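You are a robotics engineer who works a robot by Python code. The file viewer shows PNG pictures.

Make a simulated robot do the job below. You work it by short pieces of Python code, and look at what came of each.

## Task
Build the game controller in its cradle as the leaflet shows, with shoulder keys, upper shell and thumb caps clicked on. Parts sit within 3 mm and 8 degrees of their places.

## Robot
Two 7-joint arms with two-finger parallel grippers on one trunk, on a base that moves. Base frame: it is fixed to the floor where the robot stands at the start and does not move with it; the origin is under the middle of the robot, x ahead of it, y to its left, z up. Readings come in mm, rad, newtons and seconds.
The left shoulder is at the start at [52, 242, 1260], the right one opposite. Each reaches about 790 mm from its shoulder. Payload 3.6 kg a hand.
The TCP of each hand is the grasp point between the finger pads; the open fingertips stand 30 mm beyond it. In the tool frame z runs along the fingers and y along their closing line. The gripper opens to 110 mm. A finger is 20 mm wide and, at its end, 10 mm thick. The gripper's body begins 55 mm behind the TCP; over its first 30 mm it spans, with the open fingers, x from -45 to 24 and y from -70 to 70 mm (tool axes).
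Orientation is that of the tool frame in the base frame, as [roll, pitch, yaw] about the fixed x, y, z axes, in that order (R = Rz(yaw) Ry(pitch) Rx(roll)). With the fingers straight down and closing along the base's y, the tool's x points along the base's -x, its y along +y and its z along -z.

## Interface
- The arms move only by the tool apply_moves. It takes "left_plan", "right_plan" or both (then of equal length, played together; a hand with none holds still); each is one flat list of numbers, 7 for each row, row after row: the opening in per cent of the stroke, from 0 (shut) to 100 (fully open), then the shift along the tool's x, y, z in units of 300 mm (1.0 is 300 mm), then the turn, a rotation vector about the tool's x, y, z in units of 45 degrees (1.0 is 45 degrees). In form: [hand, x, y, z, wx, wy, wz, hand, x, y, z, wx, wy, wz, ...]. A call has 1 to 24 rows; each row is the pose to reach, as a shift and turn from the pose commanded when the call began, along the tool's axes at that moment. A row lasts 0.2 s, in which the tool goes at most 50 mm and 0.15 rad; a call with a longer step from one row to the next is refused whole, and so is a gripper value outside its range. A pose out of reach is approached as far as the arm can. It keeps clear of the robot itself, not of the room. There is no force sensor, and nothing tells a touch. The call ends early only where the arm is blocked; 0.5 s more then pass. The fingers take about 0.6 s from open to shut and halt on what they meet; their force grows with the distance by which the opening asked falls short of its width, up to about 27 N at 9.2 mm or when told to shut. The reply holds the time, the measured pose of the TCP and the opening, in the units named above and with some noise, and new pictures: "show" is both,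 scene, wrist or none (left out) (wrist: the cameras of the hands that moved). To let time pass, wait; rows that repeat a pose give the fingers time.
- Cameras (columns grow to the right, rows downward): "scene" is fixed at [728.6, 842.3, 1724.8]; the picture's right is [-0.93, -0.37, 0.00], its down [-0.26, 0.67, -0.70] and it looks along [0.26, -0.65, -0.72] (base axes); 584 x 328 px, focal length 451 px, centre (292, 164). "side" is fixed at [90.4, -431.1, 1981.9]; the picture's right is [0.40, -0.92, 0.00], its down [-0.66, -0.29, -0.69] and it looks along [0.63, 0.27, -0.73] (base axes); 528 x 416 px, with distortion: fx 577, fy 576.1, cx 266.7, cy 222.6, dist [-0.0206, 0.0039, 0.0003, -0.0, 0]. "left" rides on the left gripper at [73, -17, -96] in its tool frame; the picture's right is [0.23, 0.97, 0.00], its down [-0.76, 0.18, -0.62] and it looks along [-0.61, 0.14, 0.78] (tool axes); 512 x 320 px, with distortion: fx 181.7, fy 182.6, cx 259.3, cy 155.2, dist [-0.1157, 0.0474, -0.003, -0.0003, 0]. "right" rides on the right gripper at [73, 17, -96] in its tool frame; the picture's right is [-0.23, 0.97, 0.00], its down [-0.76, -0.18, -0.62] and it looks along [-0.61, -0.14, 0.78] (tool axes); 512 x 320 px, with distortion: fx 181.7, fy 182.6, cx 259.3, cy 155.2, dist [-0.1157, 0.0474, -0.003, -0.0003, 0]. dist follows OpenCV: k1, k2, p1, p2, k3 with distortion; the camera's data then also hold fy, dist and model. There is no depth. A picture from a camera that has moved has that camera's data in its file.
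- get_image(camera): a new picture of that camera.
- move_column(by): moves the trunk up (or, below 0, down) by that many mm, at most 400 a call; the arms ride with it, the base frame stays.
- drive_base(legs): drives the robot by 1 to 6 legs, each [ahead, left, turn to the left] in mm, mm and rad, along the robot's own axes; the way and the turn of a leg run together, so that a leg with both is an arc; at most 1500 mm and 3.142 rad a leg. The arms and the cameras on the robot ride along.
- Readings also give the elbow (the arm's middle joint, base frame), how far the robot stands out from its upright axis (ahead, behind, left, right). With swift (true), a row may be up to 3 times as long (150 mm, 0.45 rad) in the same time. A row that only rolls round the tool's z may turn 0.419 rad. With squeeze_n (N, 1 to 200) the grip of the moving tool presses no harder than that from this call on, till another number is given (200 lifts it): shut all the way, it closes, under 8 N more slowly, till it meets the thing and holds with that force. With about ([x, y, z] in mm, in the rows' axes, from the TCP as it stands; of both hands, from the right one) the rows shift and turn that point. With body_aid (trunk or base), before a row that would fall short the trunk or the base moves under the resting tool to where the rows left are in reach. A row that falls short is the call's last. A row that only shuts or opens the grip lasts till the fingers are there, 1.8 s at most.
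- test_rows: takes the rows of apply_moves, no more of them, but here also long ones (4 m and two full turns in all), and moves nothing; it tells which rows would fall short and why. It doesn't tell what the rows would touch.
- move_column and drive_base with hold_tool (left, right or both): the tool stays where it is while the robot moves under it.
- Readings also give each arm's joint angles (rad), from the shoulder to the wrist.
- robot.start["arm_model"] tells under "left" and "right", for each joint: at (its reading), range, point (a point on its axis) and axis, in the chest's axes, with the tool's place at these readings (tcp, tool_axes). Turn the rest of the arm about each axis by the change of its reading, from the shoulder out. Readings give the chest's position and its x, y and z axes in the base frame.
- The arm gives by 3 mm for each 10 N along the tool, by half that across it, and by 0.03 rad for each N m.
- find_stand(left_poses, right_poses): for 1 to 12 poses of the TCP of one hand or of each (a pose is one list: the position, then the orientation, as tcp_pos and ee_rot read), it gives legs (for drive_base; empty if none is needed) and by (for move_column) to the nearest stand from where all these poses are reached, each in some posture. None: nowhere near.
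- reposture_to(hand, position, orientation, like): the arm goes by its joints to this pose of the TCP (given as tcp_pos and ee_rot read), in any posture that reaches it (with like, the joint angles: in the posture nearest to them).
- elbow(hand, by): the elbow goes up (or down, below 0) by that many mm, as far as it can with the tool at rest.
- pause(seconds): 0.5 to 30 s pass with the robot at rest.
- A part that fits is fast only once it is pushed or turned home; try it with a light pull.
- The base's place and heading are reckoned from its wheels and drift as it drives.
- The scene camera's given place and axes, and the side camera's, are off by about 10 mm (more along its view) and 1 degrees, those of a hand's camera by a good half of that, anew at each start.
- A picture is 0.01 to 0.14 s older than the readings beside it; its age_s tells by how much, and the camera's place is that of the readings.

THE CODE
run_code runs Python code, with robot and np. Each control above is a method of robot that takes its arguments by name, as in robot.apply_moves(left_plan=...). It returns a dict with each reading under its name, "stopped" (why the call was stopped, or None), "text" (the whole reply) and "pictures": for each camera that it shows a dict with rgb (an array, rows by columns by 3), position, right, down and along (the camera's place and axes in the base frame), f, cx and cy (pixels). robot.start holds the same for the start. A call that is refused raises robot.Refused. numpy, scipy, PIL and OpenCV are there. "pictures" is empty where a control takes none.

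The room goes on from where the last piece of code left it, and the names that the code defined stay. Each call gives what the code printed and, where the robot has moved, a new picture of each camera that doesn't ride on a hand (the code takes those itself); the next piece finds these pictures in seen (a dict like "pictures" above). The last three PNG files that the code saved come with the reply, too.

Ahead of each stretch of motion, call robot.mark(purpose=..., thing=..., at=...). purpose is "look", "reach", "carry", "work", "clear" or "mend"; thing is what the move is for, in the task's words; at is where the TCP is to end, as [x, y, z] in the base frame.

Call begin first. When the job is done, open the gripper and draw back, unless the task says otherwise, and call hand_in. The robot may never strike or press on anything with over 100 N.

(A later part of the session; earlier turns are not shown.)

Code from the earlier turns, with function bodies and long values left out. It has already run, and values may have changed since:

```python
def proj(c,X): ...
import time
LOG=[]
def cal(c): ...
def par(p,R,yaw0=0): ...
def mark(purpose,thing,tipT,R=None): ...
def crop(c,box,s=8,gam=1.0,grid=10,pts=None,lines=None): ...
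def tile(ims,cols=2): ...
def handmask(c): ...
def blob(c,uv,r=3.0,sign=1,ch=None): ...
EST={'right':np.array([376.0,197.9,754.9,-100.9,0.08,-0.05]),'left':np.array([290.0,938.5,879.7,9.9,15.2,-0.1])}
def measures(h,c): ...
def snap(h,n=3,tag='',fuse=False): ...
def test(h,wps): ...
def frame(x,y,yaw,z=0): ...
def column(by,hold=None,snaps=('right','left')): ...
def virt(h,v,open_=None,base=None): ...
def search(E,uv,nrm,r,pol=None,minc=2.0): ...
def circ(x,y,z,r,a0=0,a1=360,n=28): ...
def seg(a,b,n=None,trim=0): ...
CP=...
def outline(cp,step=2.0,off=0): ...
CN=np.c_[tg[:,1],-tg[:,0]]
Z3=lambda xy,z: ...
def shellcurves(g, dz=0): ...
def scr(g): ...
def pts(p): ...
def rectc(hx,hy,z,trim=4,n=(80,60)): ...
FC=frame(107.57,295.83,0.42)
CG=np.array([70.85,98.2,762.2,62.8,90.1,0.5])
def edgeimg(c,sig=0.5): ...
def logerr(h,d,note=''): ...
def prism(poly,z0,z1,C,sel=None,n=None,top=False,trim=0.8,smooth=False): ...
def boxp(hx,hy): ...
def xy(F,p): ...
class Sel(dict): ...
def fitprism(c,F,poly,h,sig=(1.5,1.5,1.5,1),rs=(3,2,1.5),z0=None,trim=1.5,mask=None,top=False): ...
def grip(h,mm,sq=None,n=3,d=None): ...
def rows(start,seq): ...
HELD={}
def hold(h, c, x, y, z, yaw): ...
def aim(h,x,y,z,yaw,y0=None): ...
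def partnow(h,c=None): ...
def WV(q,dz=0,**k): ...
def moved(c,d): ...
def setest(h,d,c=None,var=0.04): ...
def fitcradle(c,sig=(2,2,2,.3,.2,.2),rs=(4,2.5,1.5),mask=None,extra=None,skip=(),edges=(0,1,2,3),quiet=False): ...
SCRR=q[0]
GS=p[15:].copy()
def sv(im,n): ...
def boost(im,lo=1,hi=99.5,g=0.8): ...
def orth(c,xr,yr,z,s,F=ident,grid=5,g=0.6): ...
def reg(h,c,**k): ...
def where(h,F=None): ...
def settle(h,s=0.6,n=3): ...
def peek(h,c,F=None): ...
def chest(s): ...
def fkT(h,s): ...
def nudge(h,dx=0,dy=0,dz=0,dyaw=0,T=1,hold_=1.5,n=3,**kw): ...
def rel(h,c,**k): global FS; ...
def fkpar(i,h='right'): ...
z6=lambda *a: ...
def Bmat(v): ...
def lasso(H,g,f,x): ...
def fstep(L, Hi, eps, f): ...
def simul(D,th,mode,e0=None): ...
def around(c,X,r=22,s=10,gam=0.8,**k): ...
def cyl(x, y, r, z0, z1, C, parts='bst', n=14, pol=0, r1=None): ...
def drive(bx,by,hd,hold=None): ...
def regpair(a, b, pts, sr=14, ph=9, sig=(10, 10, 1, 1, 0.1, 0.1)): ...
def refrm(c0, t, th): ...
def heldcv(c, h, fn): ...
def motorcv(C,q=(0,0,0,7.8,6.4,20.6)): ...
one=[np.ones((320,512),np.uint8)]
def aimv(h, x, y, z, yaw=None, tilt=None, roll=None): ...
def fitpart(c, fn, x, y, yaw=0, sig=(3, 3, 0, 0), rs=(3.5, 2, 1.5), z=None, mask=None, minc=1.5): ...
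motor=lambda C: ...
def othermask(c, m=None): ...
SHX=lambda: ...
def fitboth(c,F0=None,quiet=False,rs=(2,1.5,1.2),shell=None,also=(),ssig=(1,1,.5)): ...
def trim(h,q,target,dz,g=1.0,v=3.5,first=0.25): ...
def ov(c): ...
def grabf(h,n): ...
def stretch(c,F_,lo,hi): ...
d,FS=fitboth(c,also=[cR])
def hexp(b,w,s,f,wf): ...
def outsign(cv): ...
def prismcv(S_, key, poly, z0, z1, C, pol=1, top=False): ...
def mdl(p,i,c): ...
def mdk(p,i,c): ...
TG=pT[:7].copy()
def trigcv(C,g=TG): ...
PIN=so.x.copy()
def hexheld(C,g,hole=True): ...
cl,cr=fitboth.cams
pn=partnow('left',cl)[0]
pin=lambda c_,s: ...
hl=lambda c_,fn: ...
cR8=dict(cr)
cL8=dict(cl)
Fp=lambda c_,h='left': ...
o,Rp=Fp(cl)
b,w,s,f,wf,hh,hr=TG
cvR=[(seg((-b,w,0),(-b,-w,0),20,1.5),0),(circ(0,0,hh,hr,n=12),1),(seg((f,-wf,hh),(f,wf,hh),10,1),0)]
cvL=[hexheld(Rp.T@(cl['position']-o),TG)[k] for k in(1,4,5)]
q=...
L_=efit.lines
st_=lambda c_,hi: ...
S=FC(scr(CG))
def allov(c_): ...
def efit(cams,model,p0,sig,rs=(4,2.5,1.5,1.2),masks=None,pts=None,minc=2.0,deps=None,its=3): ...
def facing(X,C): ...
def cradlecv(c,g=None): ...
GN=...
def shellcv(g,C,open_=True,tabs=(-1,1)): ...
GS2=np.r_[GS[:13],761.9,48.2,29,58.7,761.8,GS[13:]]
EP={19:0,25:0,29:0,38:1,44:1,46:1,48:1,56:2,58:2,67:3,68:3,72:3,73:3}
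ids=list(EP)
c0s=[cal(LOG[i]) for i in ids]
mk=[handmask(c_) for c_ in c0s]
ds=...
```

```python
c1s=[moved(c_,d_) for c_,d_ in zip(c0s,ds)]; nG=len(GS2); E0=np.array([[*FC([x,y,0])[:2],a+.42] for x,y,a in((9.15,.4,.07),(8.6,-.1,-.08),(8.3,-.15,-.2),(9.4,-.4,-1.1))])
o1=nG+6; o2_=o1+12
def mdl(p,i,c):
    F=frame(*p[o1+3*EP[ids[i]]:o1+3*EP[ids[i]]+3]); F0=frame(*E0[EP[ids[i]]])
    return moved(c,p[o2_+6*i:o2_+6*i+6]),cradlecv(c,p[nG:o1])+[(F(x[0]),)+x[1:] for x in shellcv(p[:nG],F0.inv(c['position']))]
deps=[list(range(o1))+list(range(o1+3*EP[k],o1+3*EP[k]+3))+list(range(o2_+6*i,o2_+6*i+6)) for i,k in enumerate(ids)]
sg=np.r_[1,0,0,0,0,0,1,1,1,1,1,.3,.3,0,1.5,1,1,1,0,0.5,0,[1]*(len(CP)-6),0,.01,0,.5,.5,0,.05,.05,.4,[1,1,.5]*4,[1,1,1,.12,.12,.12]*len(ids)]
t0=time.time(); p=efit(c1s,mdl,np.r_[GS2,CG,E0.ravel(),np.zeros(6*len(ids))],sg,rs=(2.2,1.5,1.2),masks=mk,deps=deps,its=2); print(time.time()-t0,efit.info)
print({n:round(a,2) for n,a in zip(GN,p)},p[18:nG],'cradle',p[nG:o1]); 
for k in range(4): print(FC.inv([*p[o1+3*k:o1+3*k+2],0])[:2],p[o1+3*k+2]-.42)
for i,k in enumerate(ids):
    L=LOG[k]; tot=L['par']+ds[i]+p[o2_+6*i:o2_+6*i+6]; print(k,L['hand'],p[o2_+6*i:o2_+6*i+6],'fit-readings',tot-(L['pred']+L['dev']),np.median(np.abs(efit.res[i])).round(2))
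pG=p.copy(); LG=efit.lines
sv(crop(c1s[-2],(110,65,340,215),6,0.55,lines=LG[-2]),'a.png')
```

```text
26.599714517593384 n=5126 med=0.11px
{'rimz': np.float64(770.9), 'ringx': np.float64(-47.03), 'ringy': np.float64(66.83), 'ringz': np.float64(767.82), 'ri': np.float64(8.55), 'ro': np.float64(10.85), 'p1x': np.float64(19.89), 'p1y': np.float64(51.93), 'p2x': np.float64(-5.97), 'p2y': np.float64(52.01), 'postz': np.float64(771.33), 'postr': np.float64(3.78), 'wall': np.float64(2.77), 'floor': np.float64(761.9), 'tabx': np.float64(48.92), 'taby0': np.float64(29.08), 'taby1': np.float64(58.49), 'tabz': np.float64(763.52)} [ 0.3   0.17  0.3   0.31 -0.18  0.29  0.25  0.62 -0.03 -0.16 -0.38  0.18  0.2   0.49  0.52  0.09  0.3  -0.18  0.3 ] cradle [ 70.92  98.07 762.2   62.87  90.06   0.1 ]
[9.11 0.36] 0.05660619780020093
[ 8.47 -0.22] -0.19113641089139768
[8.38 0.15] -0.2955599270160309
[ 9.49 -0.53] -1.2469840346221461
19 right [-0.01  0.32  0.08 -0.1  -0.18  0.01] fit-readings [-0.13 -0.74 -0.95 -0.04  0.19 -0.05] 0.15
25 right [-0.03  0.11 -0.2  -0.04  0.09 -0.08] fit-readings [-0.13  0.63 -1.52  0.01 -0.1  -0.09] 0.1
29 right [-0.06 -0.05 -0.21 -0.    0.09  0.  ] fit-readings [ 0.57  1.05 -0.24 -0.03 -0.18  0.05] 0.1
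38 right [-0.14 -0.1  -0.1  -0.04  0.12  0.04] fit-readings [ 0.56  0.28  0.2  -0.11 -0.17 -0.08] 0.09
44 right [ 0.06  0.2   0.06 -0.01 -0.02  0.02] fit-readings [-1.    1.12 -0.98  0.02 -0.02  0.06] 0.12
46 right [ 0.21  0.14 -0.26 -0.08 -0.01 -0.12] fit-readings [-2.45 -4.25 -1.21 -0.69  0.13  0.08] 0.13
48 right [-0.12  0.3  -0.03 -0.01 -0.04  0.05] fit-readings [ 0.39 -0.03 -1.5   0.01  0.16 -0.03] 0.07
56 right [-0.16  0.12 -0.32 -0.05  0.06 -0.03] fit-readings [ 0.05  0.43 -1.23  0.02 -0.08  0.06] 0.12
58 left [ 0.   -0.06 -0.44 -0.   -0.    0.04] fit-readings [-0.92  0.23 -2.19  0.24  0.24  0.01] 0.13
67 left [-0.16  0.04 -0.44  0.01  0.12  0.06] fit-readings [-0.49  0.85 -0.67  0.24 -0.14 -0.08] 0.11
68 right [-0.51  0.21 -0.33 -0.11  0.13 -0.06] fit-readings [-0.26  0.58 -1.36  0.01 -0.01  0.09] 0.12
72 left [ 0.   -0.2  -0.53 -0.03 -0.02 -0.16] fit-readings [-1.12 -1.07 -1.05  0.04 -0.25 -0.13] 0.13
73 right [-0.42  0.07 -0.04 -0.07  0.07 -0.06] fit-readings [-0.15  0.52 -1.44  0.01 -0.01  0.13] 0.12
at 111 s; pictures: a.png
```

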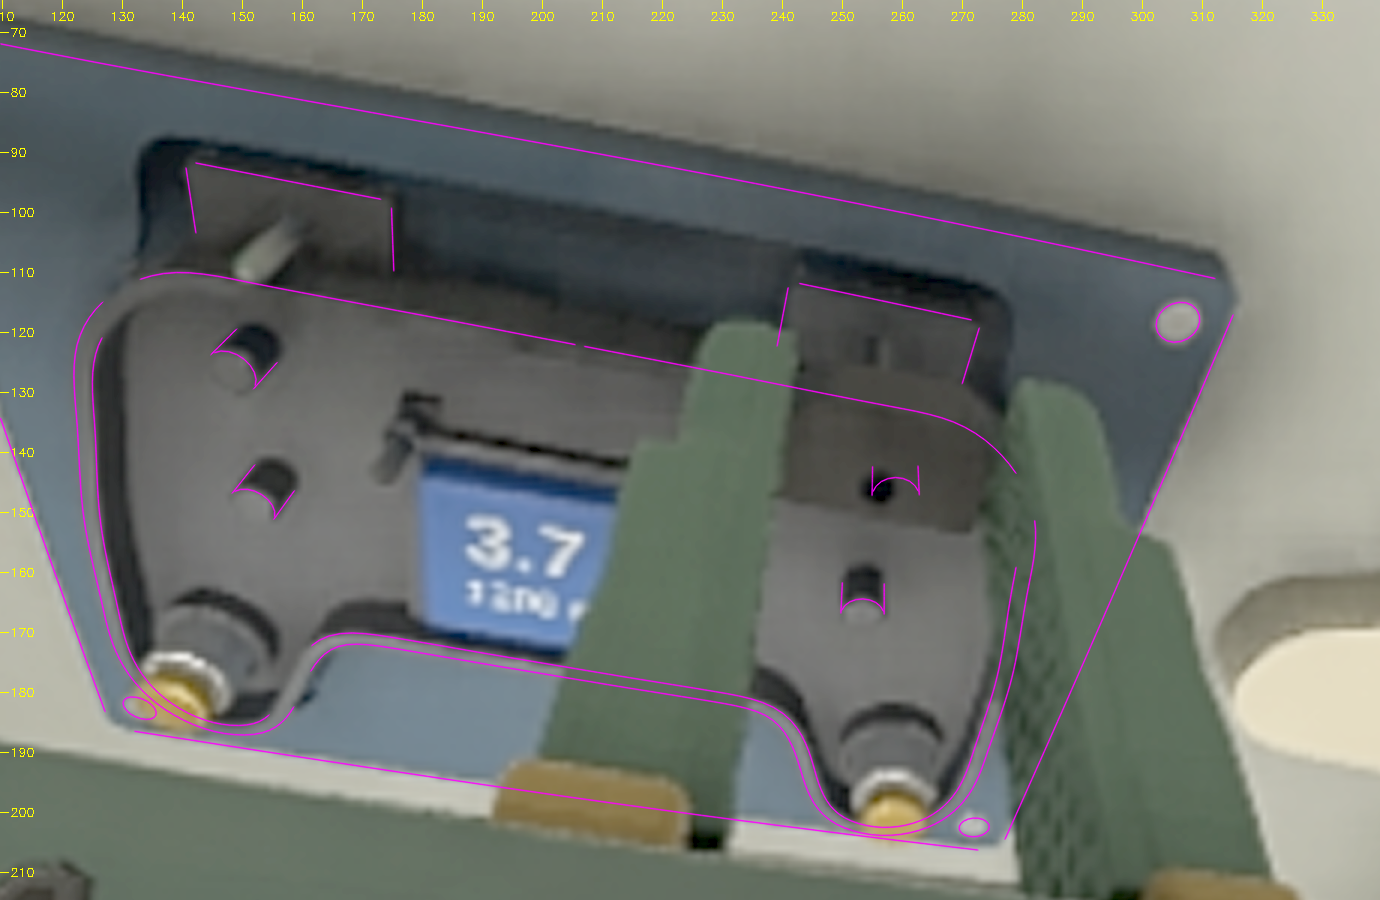

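```python
import inspect
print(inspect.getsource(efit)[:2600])
GS2=pG[:nG].copy(); CG=pG[nG:o1].copy(); print(GS2[:18],CG)
FS=frame(*FC([9.49,-0.53,0])[:2],0.42-1.25)
def fitcradle(c,sig=(2,2,2,.25,.2,.2),rs=(4,2.5,1.5),mask=None,quiet=False):
    m=othermask(c) if mask is None else mask
    d=efit([c],lambda q,i,c:(moved(c,q),cradlecv(c)),np.zeros(6),sig,rs=rs,masks=[m])
    if not quiet: print('cradle fit',d,'sd',efit.sd,efit.info)
    return d
def SHCV(c,F0): return shellcv(GS2,F0.inv(c['position']))
def fitboth(c,F0=None,quiet=False,rs=(2,1.5,1.2),shell=None,also=(),ssig=(1,1,.5),masks=None):
    F0=F0 or FS; cs=[c]+list(also); ms=masks or [othermask(a) for a in cs]; ds=[fitcradle(a,quiet=True,mask=m) for a,m in zip(cs,ms)]; c1=[moved(a,d) for a,d in zip(cs,ds)]
    cc=[cradlecv(a) for a in c1]; sc_=[(shell or SHCV)(a,F0) for a in c1]; n=len(cs)
    q=efit(c1,lambda q,i,c:(moved(c,q[3+6*i:9+6*i]),cc[i]+[(frame(*q[:3])(x[0]),)+tuple(x[1:]) for x in sc_[i]]),np.r_[F0.a[:3],np.zeros(6*n)],list(ssig)+[.5,.5,.5,.1,.1,.1]*n,rs=rs,masks=ms)
    fitboth.cams=[moved(a,q[3+6*i:9+6*i]) for i,a in enumerate(c1)]
    if not quiet: print('err',ds[0]+q[3:9],'shell in cradle',FC.inv([q[0],q[1],0])[:2],round(q[2]-FC.a[2],2),'sd',efit.sd[:3],efit.info)
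    return ds[0]+q[3:9],frame(*q[:3])
cL=snap('left',6); cR=snap('right',6)
d,F=fitboth(cL,also=[cR]); a,b=fitboth.cams
p_,e_=partnow('left',a); print(F.inv(p_),e_-[F.a[2],0,0])
L=efit.lines
sv(tile([crop(a,(100,0,420,200),4,0.7,grid=0,lines=L[0]),crop(b,(150,0,470,200),4,0.7,grid=0,lines=L[1])],1),'a.png')
```

```text
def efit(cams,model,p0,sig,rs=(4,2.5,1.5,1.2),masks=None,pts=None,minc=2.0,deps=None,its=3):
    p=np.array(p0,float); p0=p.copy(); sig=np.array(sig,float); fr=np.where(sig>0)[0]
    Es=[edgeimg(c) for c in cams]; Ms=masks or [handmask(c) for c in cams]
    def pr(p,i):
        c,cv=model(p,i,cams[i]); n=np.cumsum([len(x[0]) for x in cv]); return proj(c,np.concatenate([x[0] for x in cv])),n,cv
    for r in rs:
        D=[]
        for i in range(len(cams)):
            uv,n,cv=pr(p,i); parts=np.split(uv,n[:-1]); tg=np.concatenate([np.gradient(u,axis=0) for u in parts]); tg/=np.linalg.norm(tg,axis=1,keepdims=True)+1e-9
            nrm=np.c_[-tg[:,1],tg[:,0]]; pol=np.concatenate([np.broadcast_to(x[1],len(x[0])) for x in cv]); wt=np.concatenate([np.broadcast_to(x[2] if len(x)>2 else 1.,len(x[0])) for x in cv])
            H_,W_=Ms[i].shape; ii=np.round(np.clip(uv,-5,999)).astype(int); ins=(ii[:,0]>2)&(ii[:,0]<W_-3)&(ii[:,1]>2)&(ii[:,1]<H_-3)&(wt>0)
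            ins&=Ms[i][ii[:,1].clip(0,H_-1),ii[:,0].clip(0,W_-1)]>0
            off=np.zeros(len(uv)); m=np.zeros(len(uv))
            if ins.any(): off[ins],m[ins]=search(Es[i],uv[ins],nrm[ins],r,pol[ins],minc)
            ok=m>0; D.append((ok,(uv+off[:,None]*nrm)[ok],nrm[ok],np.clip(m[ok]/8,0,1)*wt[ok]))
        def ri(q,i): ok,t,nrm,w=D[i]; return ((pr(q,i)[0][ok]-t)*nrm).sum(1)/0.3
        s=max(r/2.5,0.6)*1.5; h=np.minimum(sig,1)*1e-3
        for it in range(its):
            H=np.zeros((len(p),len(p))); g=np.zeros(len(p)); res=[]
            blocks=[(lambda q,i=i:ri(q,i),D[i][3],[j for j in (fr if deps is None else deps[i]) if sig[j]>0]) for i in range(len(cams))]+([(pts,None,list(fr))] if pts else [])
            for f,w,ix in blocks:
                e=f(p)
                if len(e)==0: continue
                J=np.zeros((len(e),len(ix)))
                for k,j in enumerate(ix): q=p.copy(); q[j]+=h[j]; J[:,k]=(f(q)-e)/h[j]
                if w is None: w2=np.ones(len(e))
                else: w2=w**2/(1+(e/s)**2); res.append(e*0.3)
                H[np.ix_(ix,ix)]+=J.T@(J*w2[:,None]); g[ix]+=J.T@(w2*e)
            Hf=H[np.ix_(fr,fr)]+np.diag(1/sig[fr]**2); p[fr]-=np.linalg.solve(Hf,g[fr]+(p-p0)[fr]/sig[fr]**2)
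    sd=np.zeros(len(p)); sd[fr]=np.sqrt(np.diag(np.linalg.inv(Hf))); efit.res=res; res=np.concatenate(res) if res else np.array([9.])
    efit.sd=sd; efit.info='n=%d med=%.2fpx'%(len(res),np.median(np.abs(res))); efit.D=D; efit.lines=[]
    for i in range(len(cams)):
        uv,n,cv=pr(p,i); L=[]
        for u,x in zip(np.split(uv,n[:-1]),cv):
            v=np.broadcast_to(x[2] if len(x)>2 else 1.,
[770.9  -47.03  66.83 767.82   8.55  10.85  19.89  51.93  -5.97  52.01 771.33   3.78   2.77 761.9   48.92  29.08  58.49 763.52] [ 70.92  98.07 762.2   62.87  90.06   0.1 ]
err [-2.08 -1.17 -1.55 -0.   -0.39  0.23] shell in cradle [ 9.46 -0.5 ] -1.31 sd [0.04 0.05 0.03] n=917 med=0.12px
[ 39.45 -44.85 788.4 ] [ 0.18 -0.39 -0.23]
at 111 s; pictures: a.png
```

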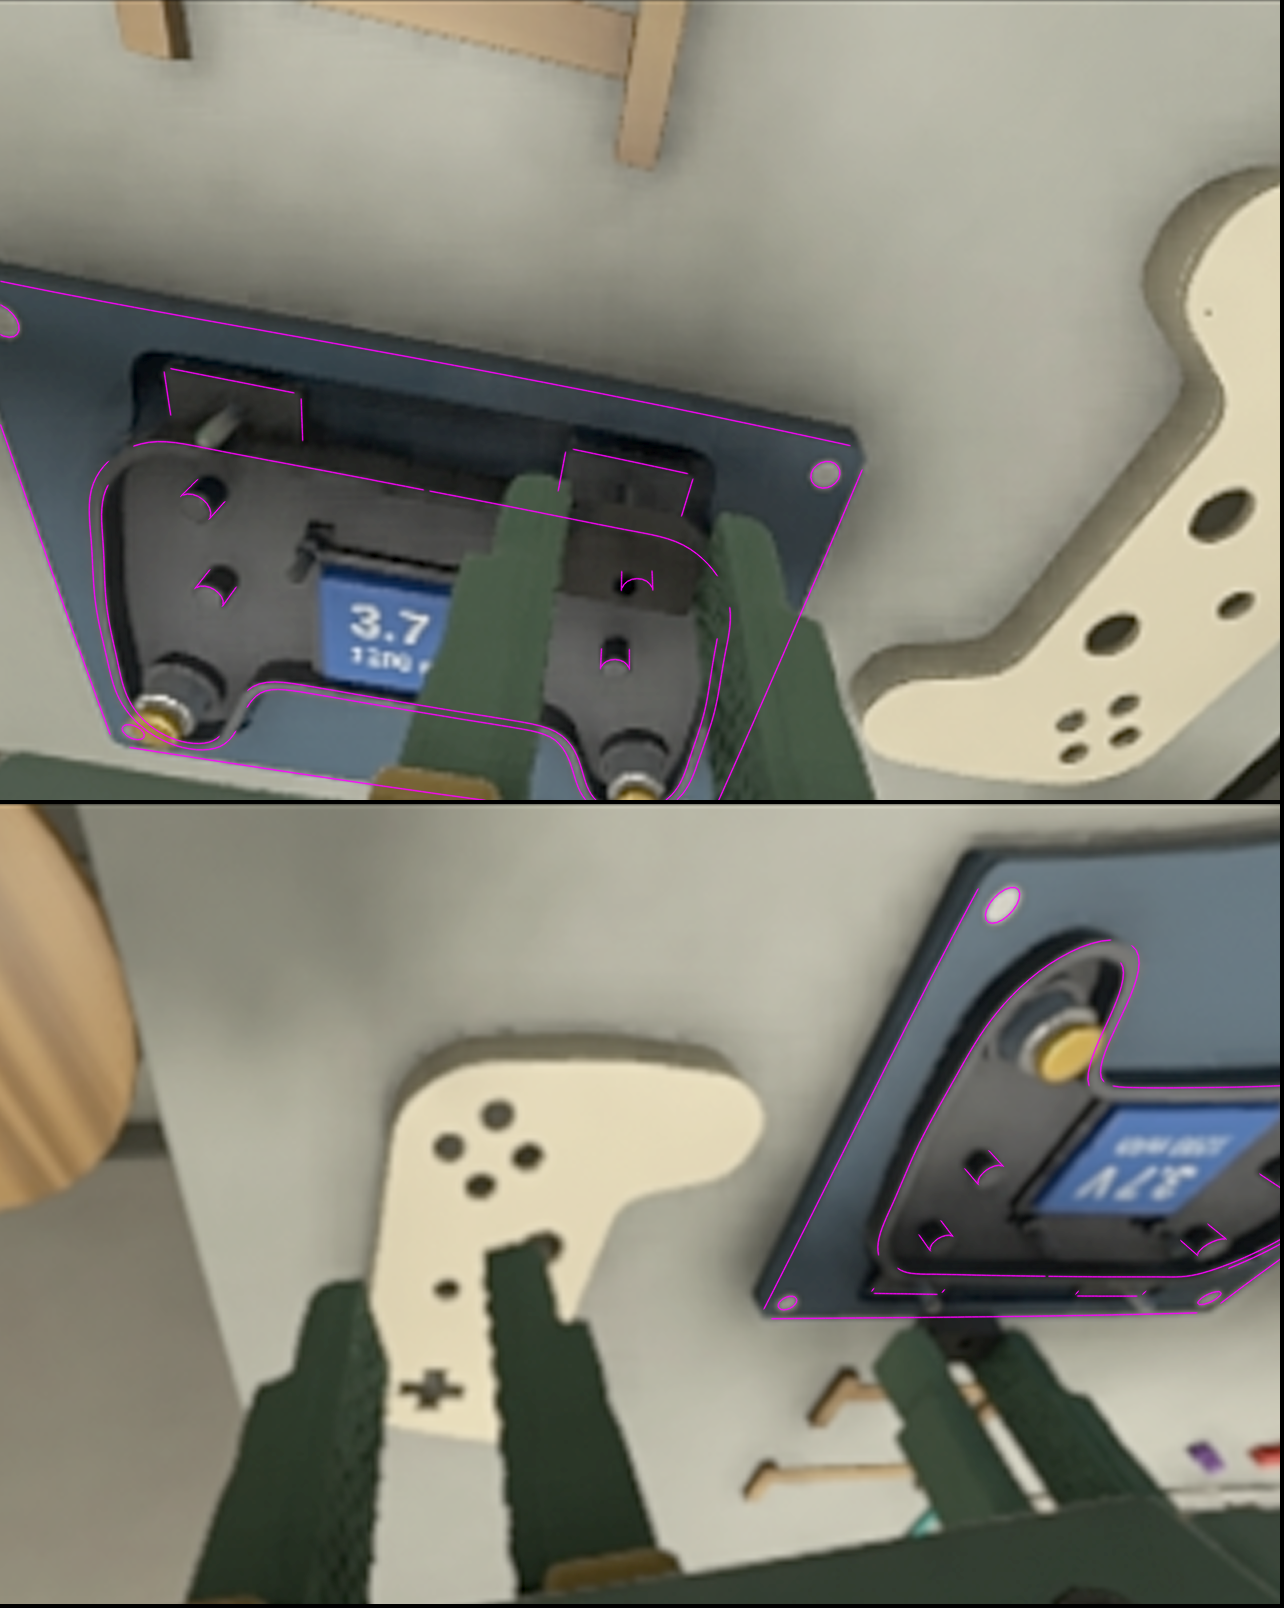

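```python
FS=F
def pincv(c,s): 
    C=FS.inv(c['position']); return [(FS(x),p) for x,p in cyl(PIN[0],s*PIN[1],1.5,763.5,PIN[2],C,'bst')]
def heldpts(ch,h,X): o=ch['p']+ch['R']@HELD[h][0]; R=ch['R']@HELD[h][1]; return np.array(X)@R.T+o
def trigwire(g=TG):
    P=hexp(*g[:5]); P=np.r_[P,P[:1]]; return [Z3(P,0),Z3(P,g[5]),circ(0,0,g[5],g[6]),circ(0,0,0,g[6])]
ims=[]
for c,cf in((a,grabf('left',8)),(b,grabf('right',8))):
    cs_=stretch(c,cf,10,110)
    Ls=[proj(c,x) for s in(-1,1) for x,_ in pincv(c,s)]+[(proj(c,heldpts(a,'left',x)),1) for x in trigwire()]
    X=FS([42,-44,782]); ims+=[around(cs_,X,28,16,1,lines=Ls),around(cs_,X,28,16,1)]
sv(tile(ims),'a.png')
```

```text
at 111 s; pictures: a.png
```

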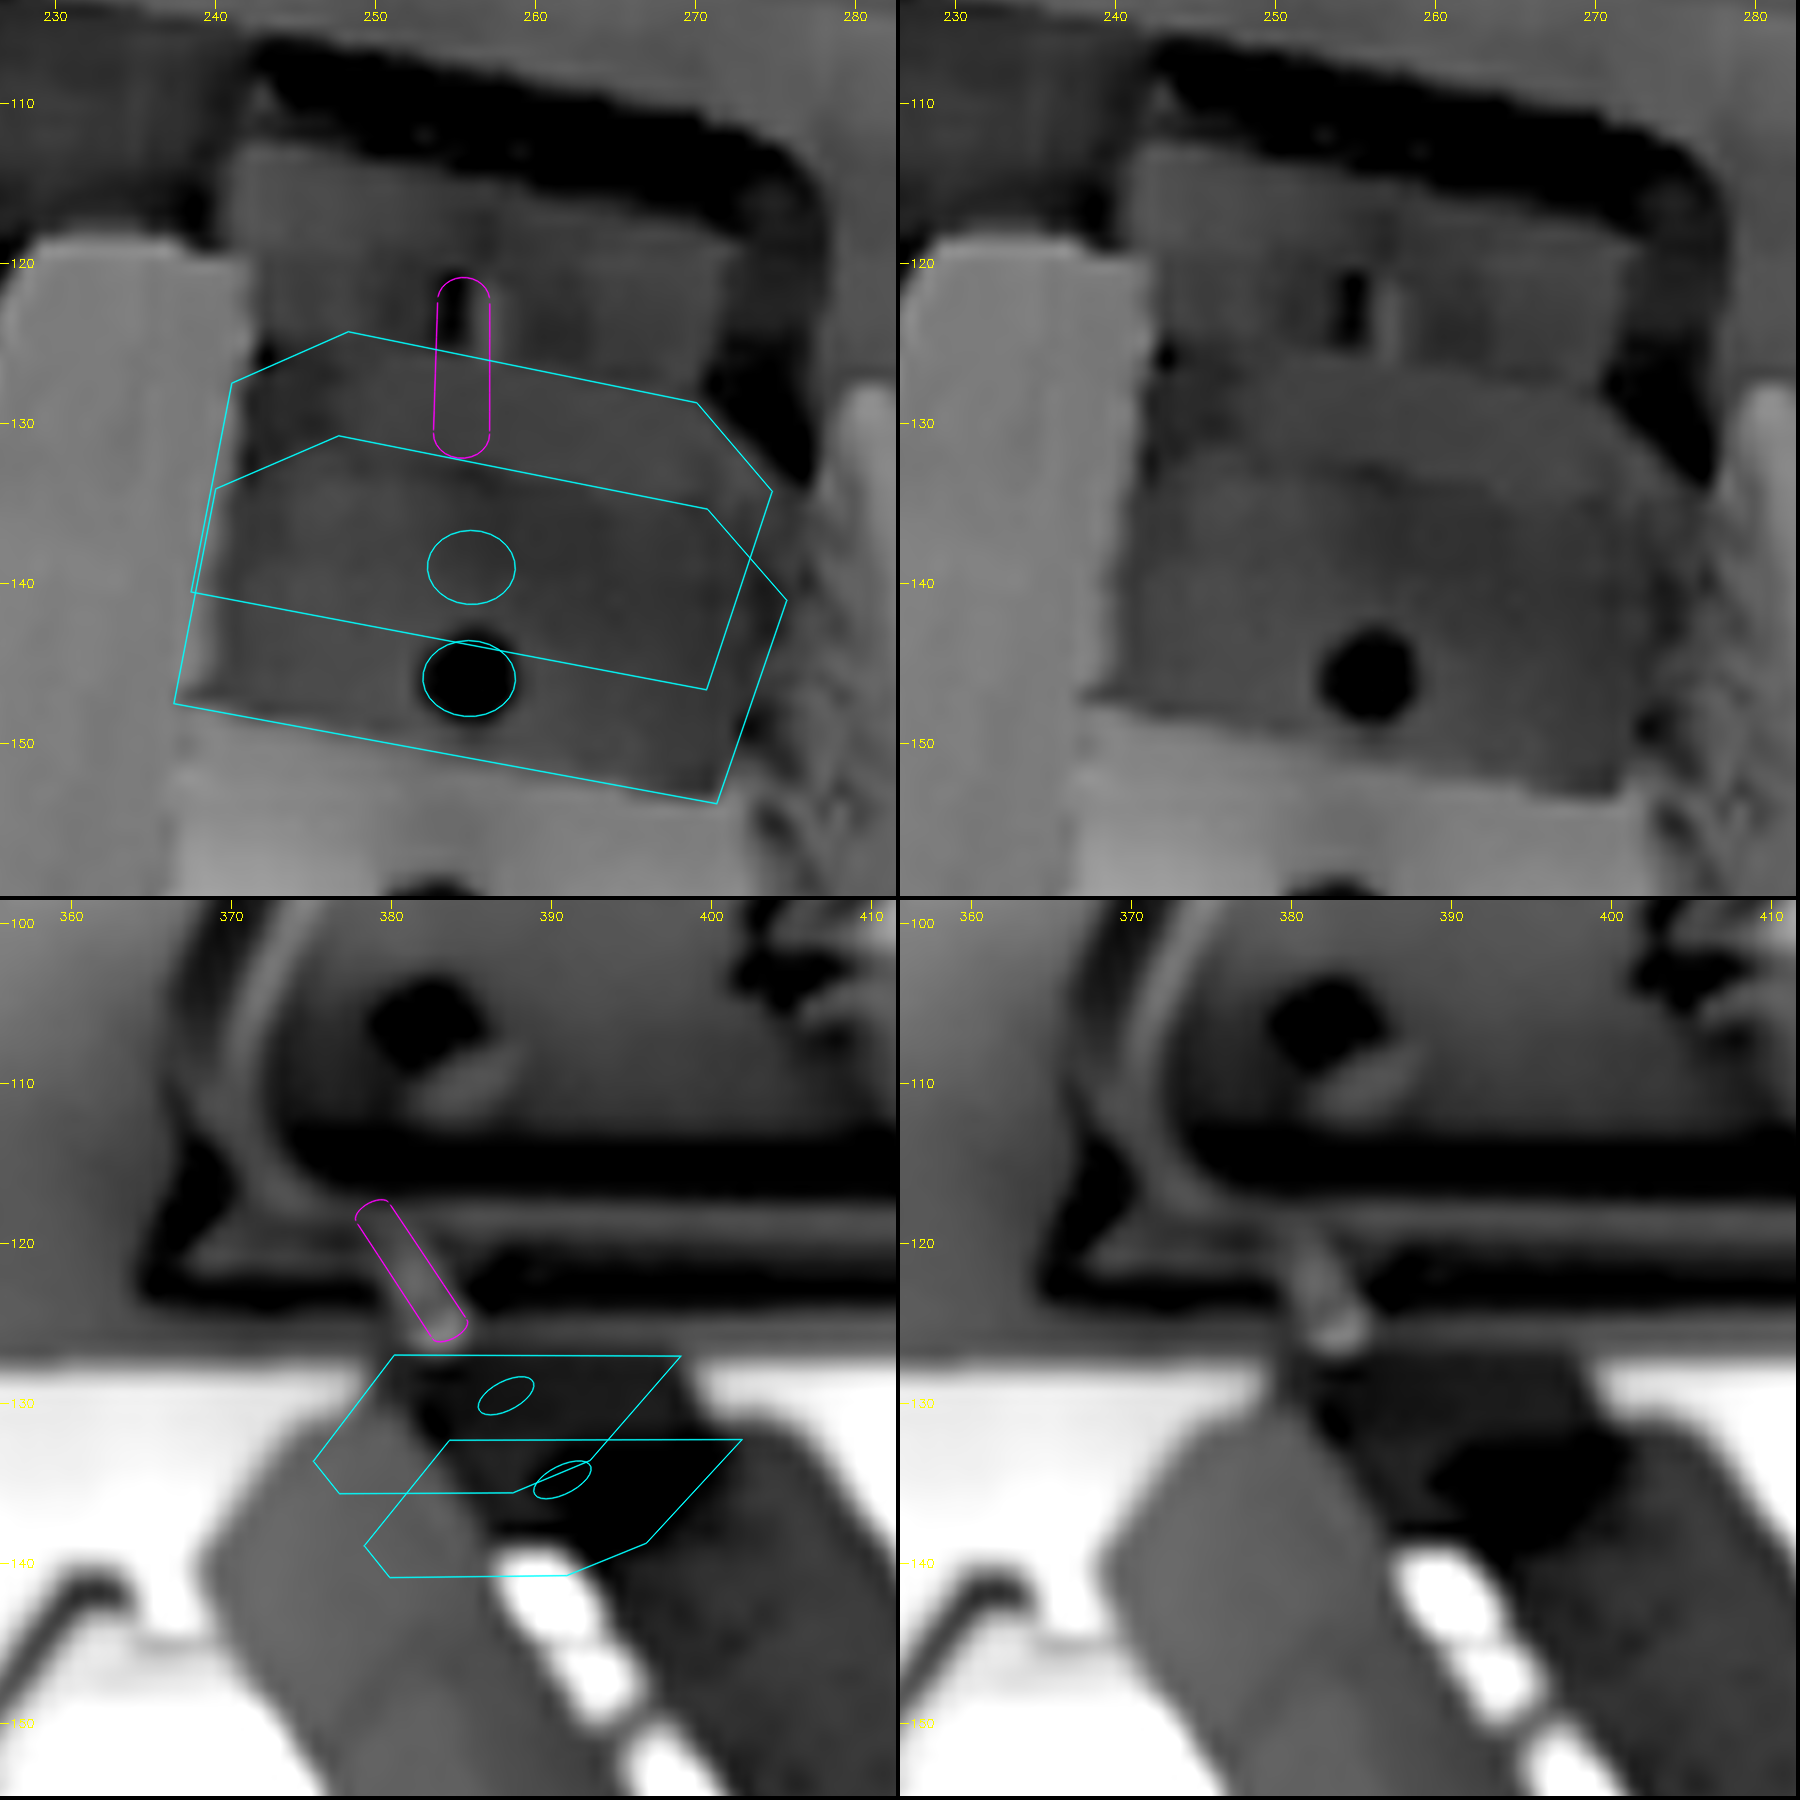

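```python
q=FS.inv(p_)
tgt=EST['left'].copy(); tgt[:3]+=[2.1,1.0,-24]
mark('carry','trigger',tgt)
c=trim('left',q,(41.5,-43.82),-7.5,v=2.5)
cR=snap('right',4)
d,F=fitboth(c,also=[cR]); a,b=fitboth.cams; FS=F
p_,e_=partnow('left',a); q=F.inv(p_); print(q,e_-[F.a[2],0,0])
def showpin(a,b,s,wire,X=None):
    ims=[]
    for c in(a,b):
        cs_=stretch(c,grabf(c['hand'],5),10,130)
        Ls=[proj(c,x) for s_ in(-1,1) for x,_ in pincv(c,s_)]+[(proj(c,heldpts(a,a['hand'],x)),1) for x in wire]
        X_=FS([42,s*44,776]); ims+=[around(cs_,X_,28,12,1,lines=Ls),around(c,X_,28,12,0.6)]
    sv(tile(ims),'a.png')
showpin(a,b,-1,trigwire())
```

```text
left #76 t=112.2 rows=5 est [ 166.57  251.38  786.17 -180.76    0.     -0.03] meas-pred [-0.8  -0.23 -0.39  0.04 -0.19  0.37] open 27.2 q [ 1.08  0.11 -1.46  1.25  1.51 -1.7  -0.99] chz 1240.9
err [-1.97 -0.85 -1.28  0.   -0.38  0.29] shell in cradle [ 9.37 -0.54] -1.28 sd [0.04 0.05 0.04] n=857 med=0.11px
[ 41.67 -43.48 781.17] [ 0.15 -0.38 -0.29]
at 112 s; pictures: scene, side, a.png
```

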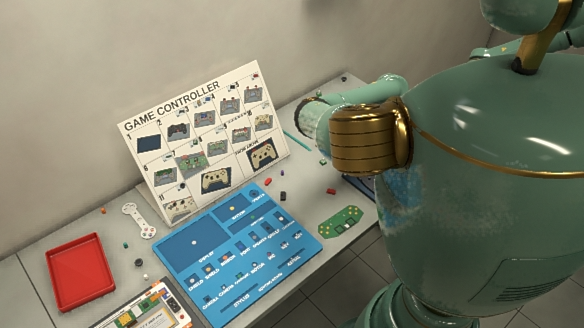

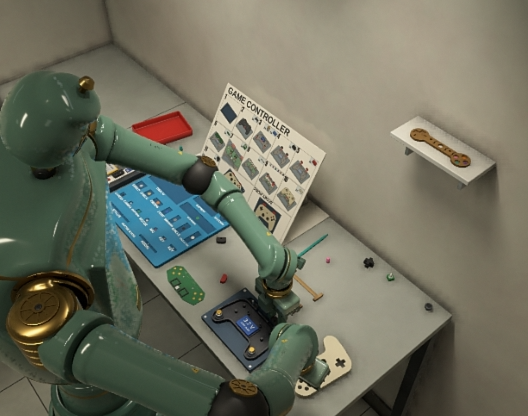

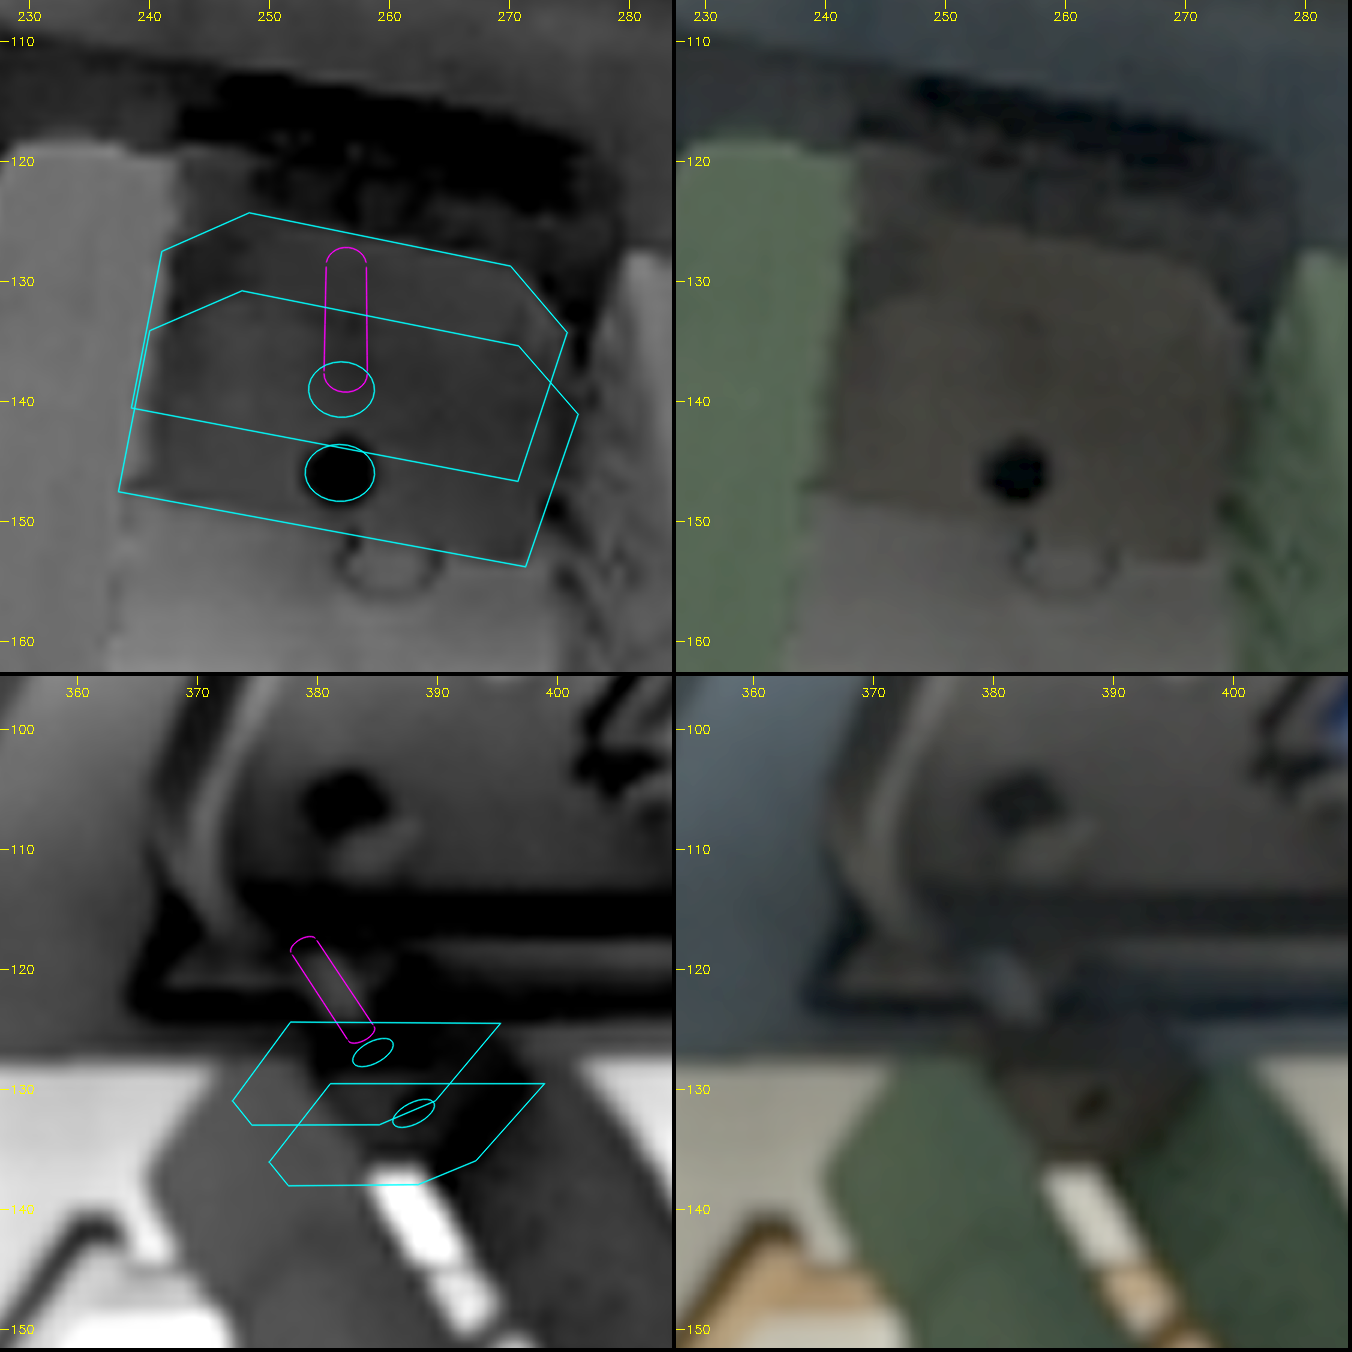

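```python
c=trim('left',q,(41.6,-43.72),-7.0,v=2.5)
def chk(h,c,also=(),F0=None,upd_=True,**k):
    global FS
    d,F=fitboth(c,also=also,**k); a=fitboth.cams[0]
    if upd_: FS=F
    p_,e_=partnow(h,a); q=F.inv(p_); print('   part in shell',q,'ypr',e_-[F.a[2],0,0]); return a,q
a,q=chk('left',c,[snap('right',4)]); b=fitboth.cams[1]
showpin(a,b,-1,trigwire())
```

```text
left #78 t=113.3 rows=5 est [ 166.5   251.15  779.17 -180.76    0.     -0.03] meas-pred [-0.57  0.62  0.74 -0.02 -0.14  0.35] open 27.2 q [ 1.07  0.1  -1.46  1.23  1.49 -1.68 -1.01] chz 1240.9
err [-0.97 -0.68 -1.11 -0.02 -0.38  0.2 ] shell in cradle [ 9.37 -0.46] -1.32 sd [0.04 0.05 0.04] n=819 med=0.13px
   part in shell [ 42.63 -43.57 774.34] ypr [ 0.17 -0.38 -0.2 ]
at 113 s; pictures: scene, side, a.png
```

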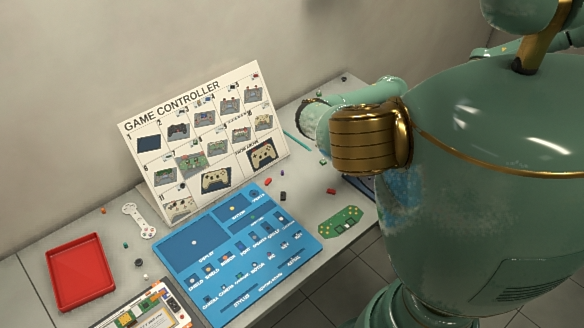

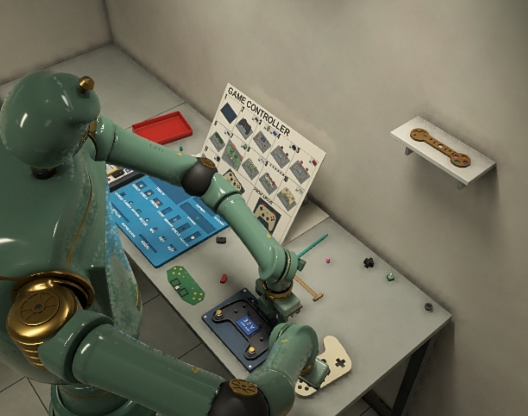

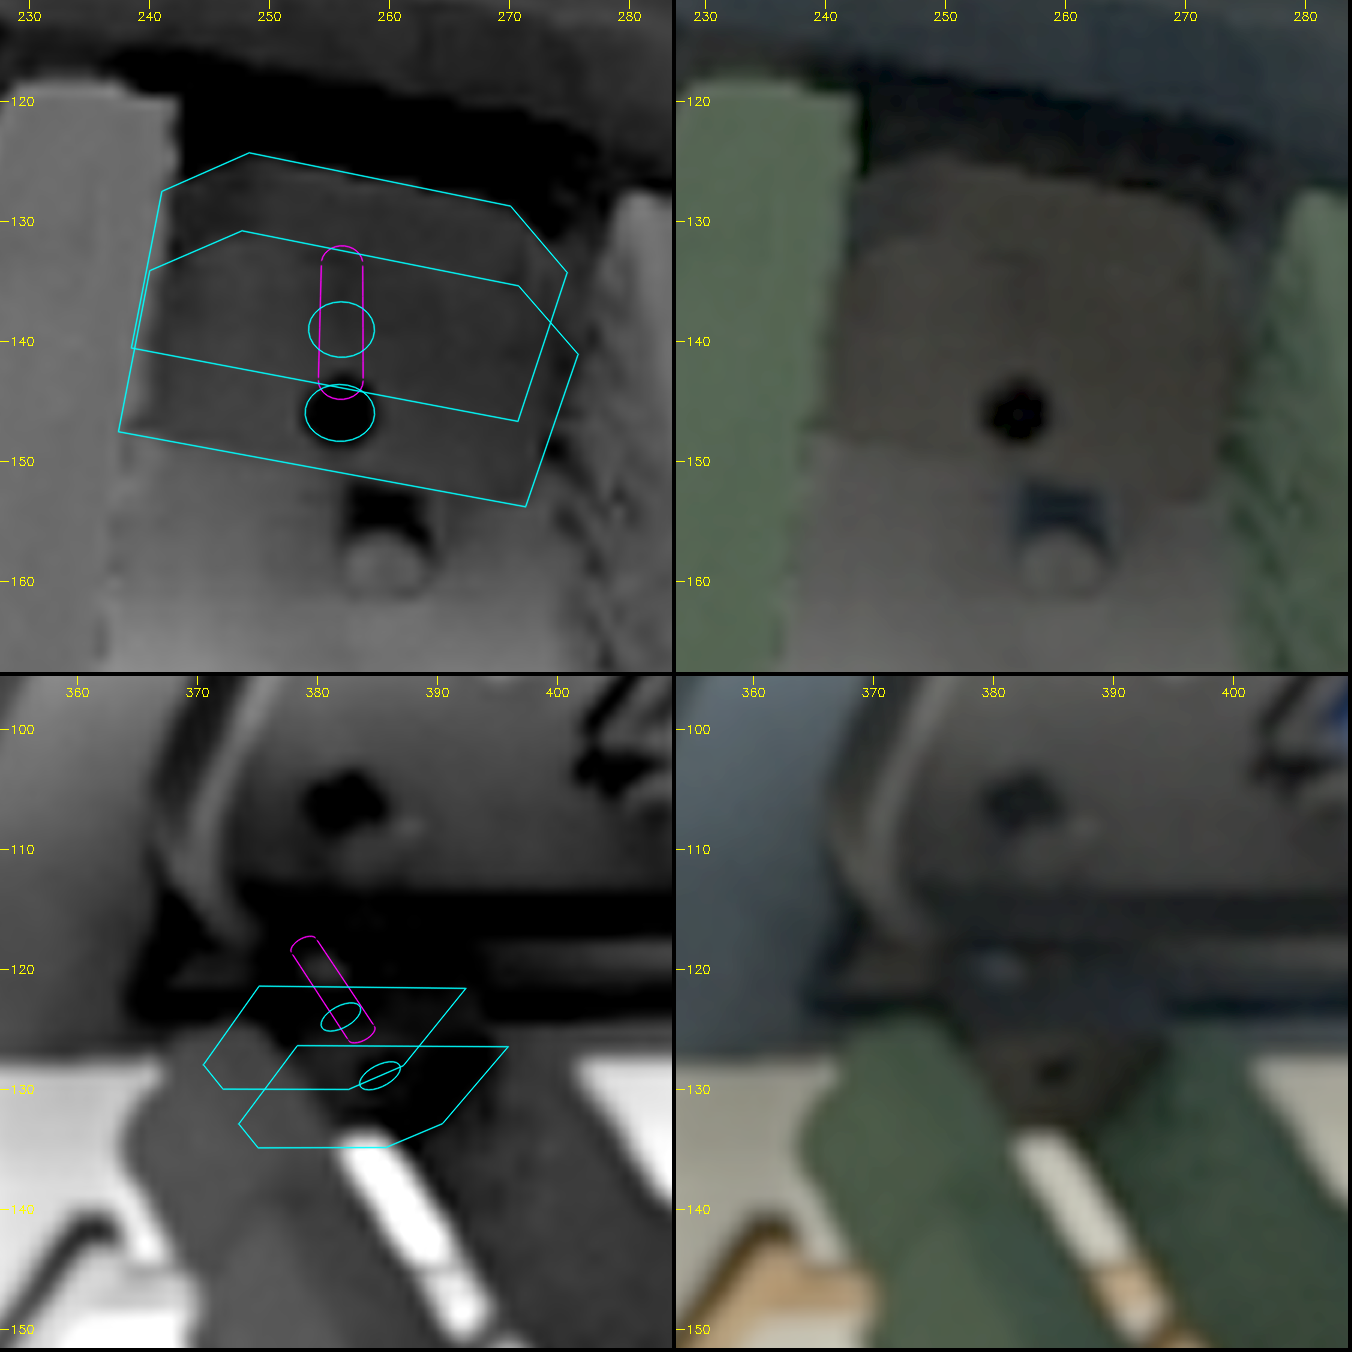

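```python
for i in (74,76,78):
    L=LOG[i]
    try: print(i,fkT('left',L['st'])-L['pred'])
    except Exception as e: print('err',e); break
fitboth(c); L=efit.lines
sv(crop(fitboth.cams[0],(60,20,380,240),5,0.6,grid=0,lines=L[0]),'a.png')
```

```text
err setting an array element with a sequence. The requested array has an inhomogeneous shape after 1 dimensions. The detected shape was (3,) + inhomogeneous part.
err [-0.98 -0.63 -1.07 -0.03 -0.36  0.24] shell in cradle [ 9.3  -0.39] -1.42 sd [0.06 0.06 0.05] n=365 med=0.14px
at 113 s; pictures: a.png
```

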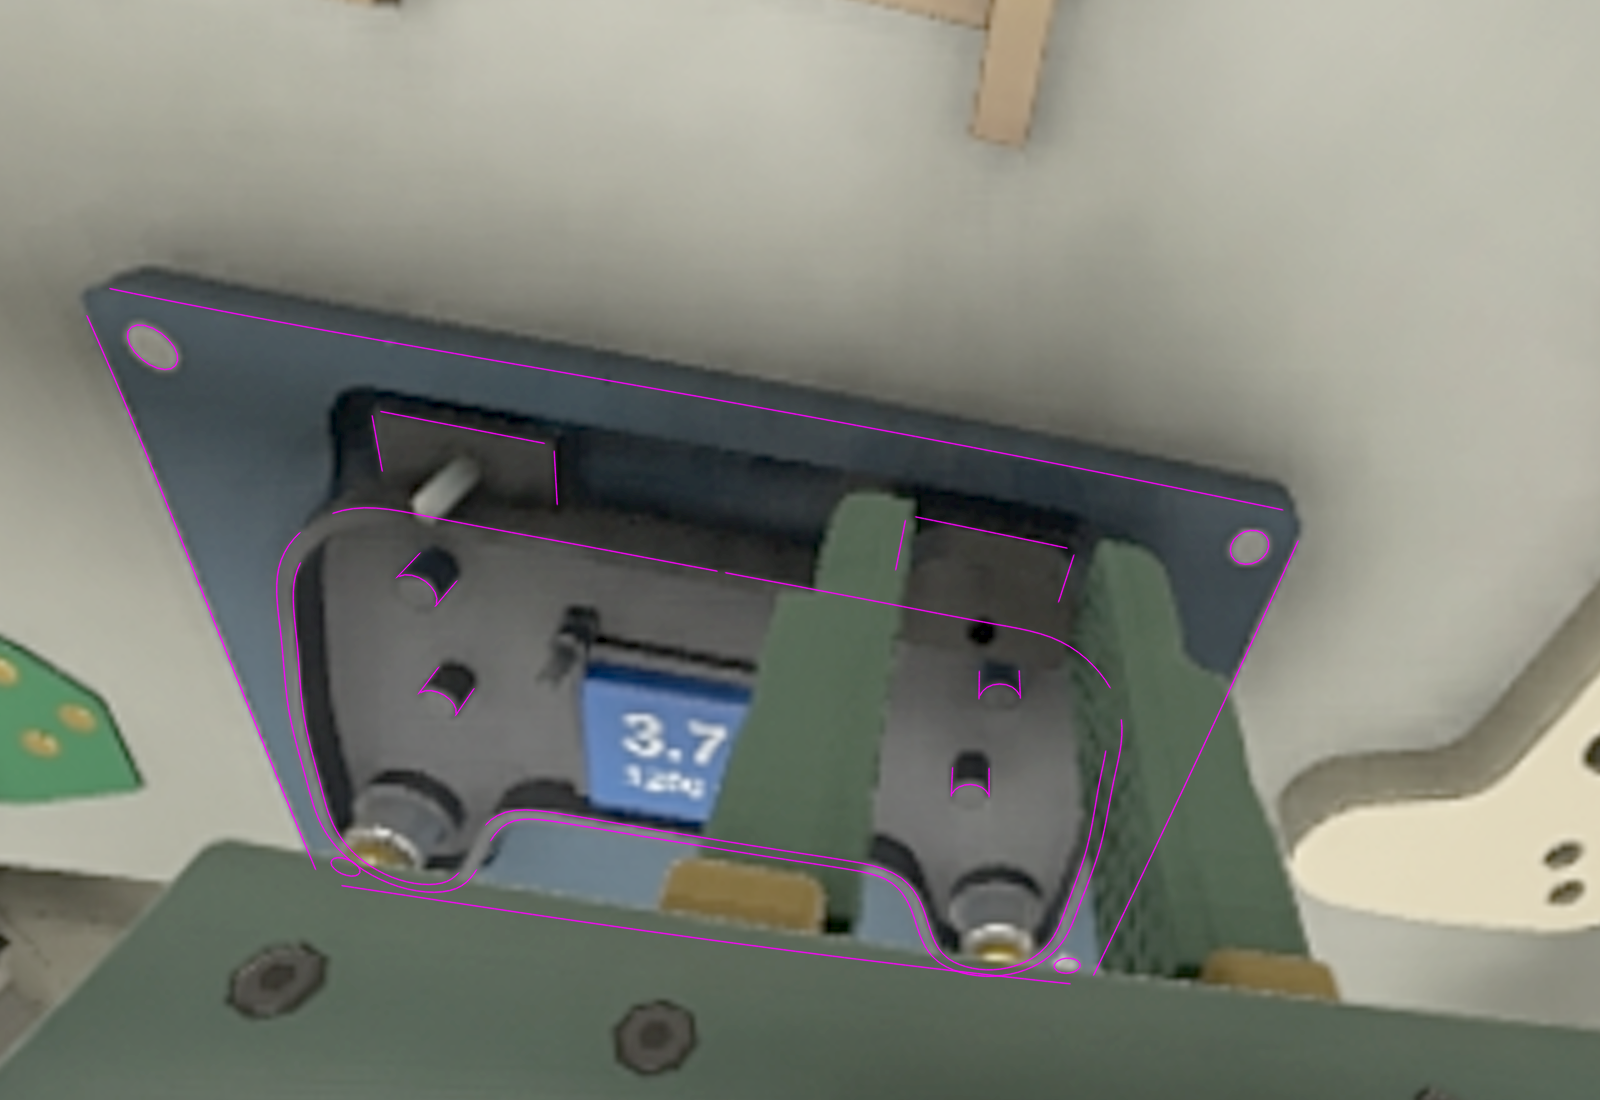

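```python
def fkerr(i):
    L=LOG[i]; p,R,_=fkT(L['hand'],L['st']); return par(p,R,L['pred'][3])-L['pred']
for i in (72,74,76,78): print(i,LOG[i]['hand'],fkerr(i))
for i in (74,76,78): print(blob(LOG[i],(256,146),3,-1))
```

```text
72 left [-2.55 -0.48  0.46 -0.07 -0.14  0.39]
74 left [-2.55 -0.48  0.46 -0.07 -0.14  0.39]
76 left [-1.63 -0.16  0.97 -0.12 -0.22  0.4 ]
78 left [-0.47 -0.41  1.62 -0.09 -0.29  0.45]
[256.03 145.96]
[256.03 146.03]
[256.02 145.96]
at 113 s; pictures: none, as the robot has not moved
```

```python
c=trim('left',q,(41.4,-43.7),-11.0,v=3.5,first=0.15)
a,q=chk('left',c,[snap('right',4)]); b=fitboth.cams[1]; print(fkerr(c['id']), blob(c,(256,146),3,-1))
showpin(a,b,-1,trigwire())
```

```text
left #80 t=114.6 rows=6 est [ 165.26  251.04  768.17 -180.76    0.     -0.03] meas-pred [-0.4  -0.34  1.74 -0.03  0.11 -0.04] open 27.2 q [ 1.05  0.09 -1.47  1.18  1.48 -1.66 -1.03] chz 1240.9
err [-1.18 -0.29 -0.01  0.03 -0.06 -0.05] shell in cradle [ 8.34 -0.15] -0.59 sd [0.04 0.05 0.04] n=783 med=0.13px
   part in shell [ 41.64 -44.12 764.48] ypr [-0.51 -0.06  0.05]
[-0.84  0.63  1.72  0.    0.12 -0.07] [260.6  140.71]
at 115 s; pictures: scene, side, a.png
```

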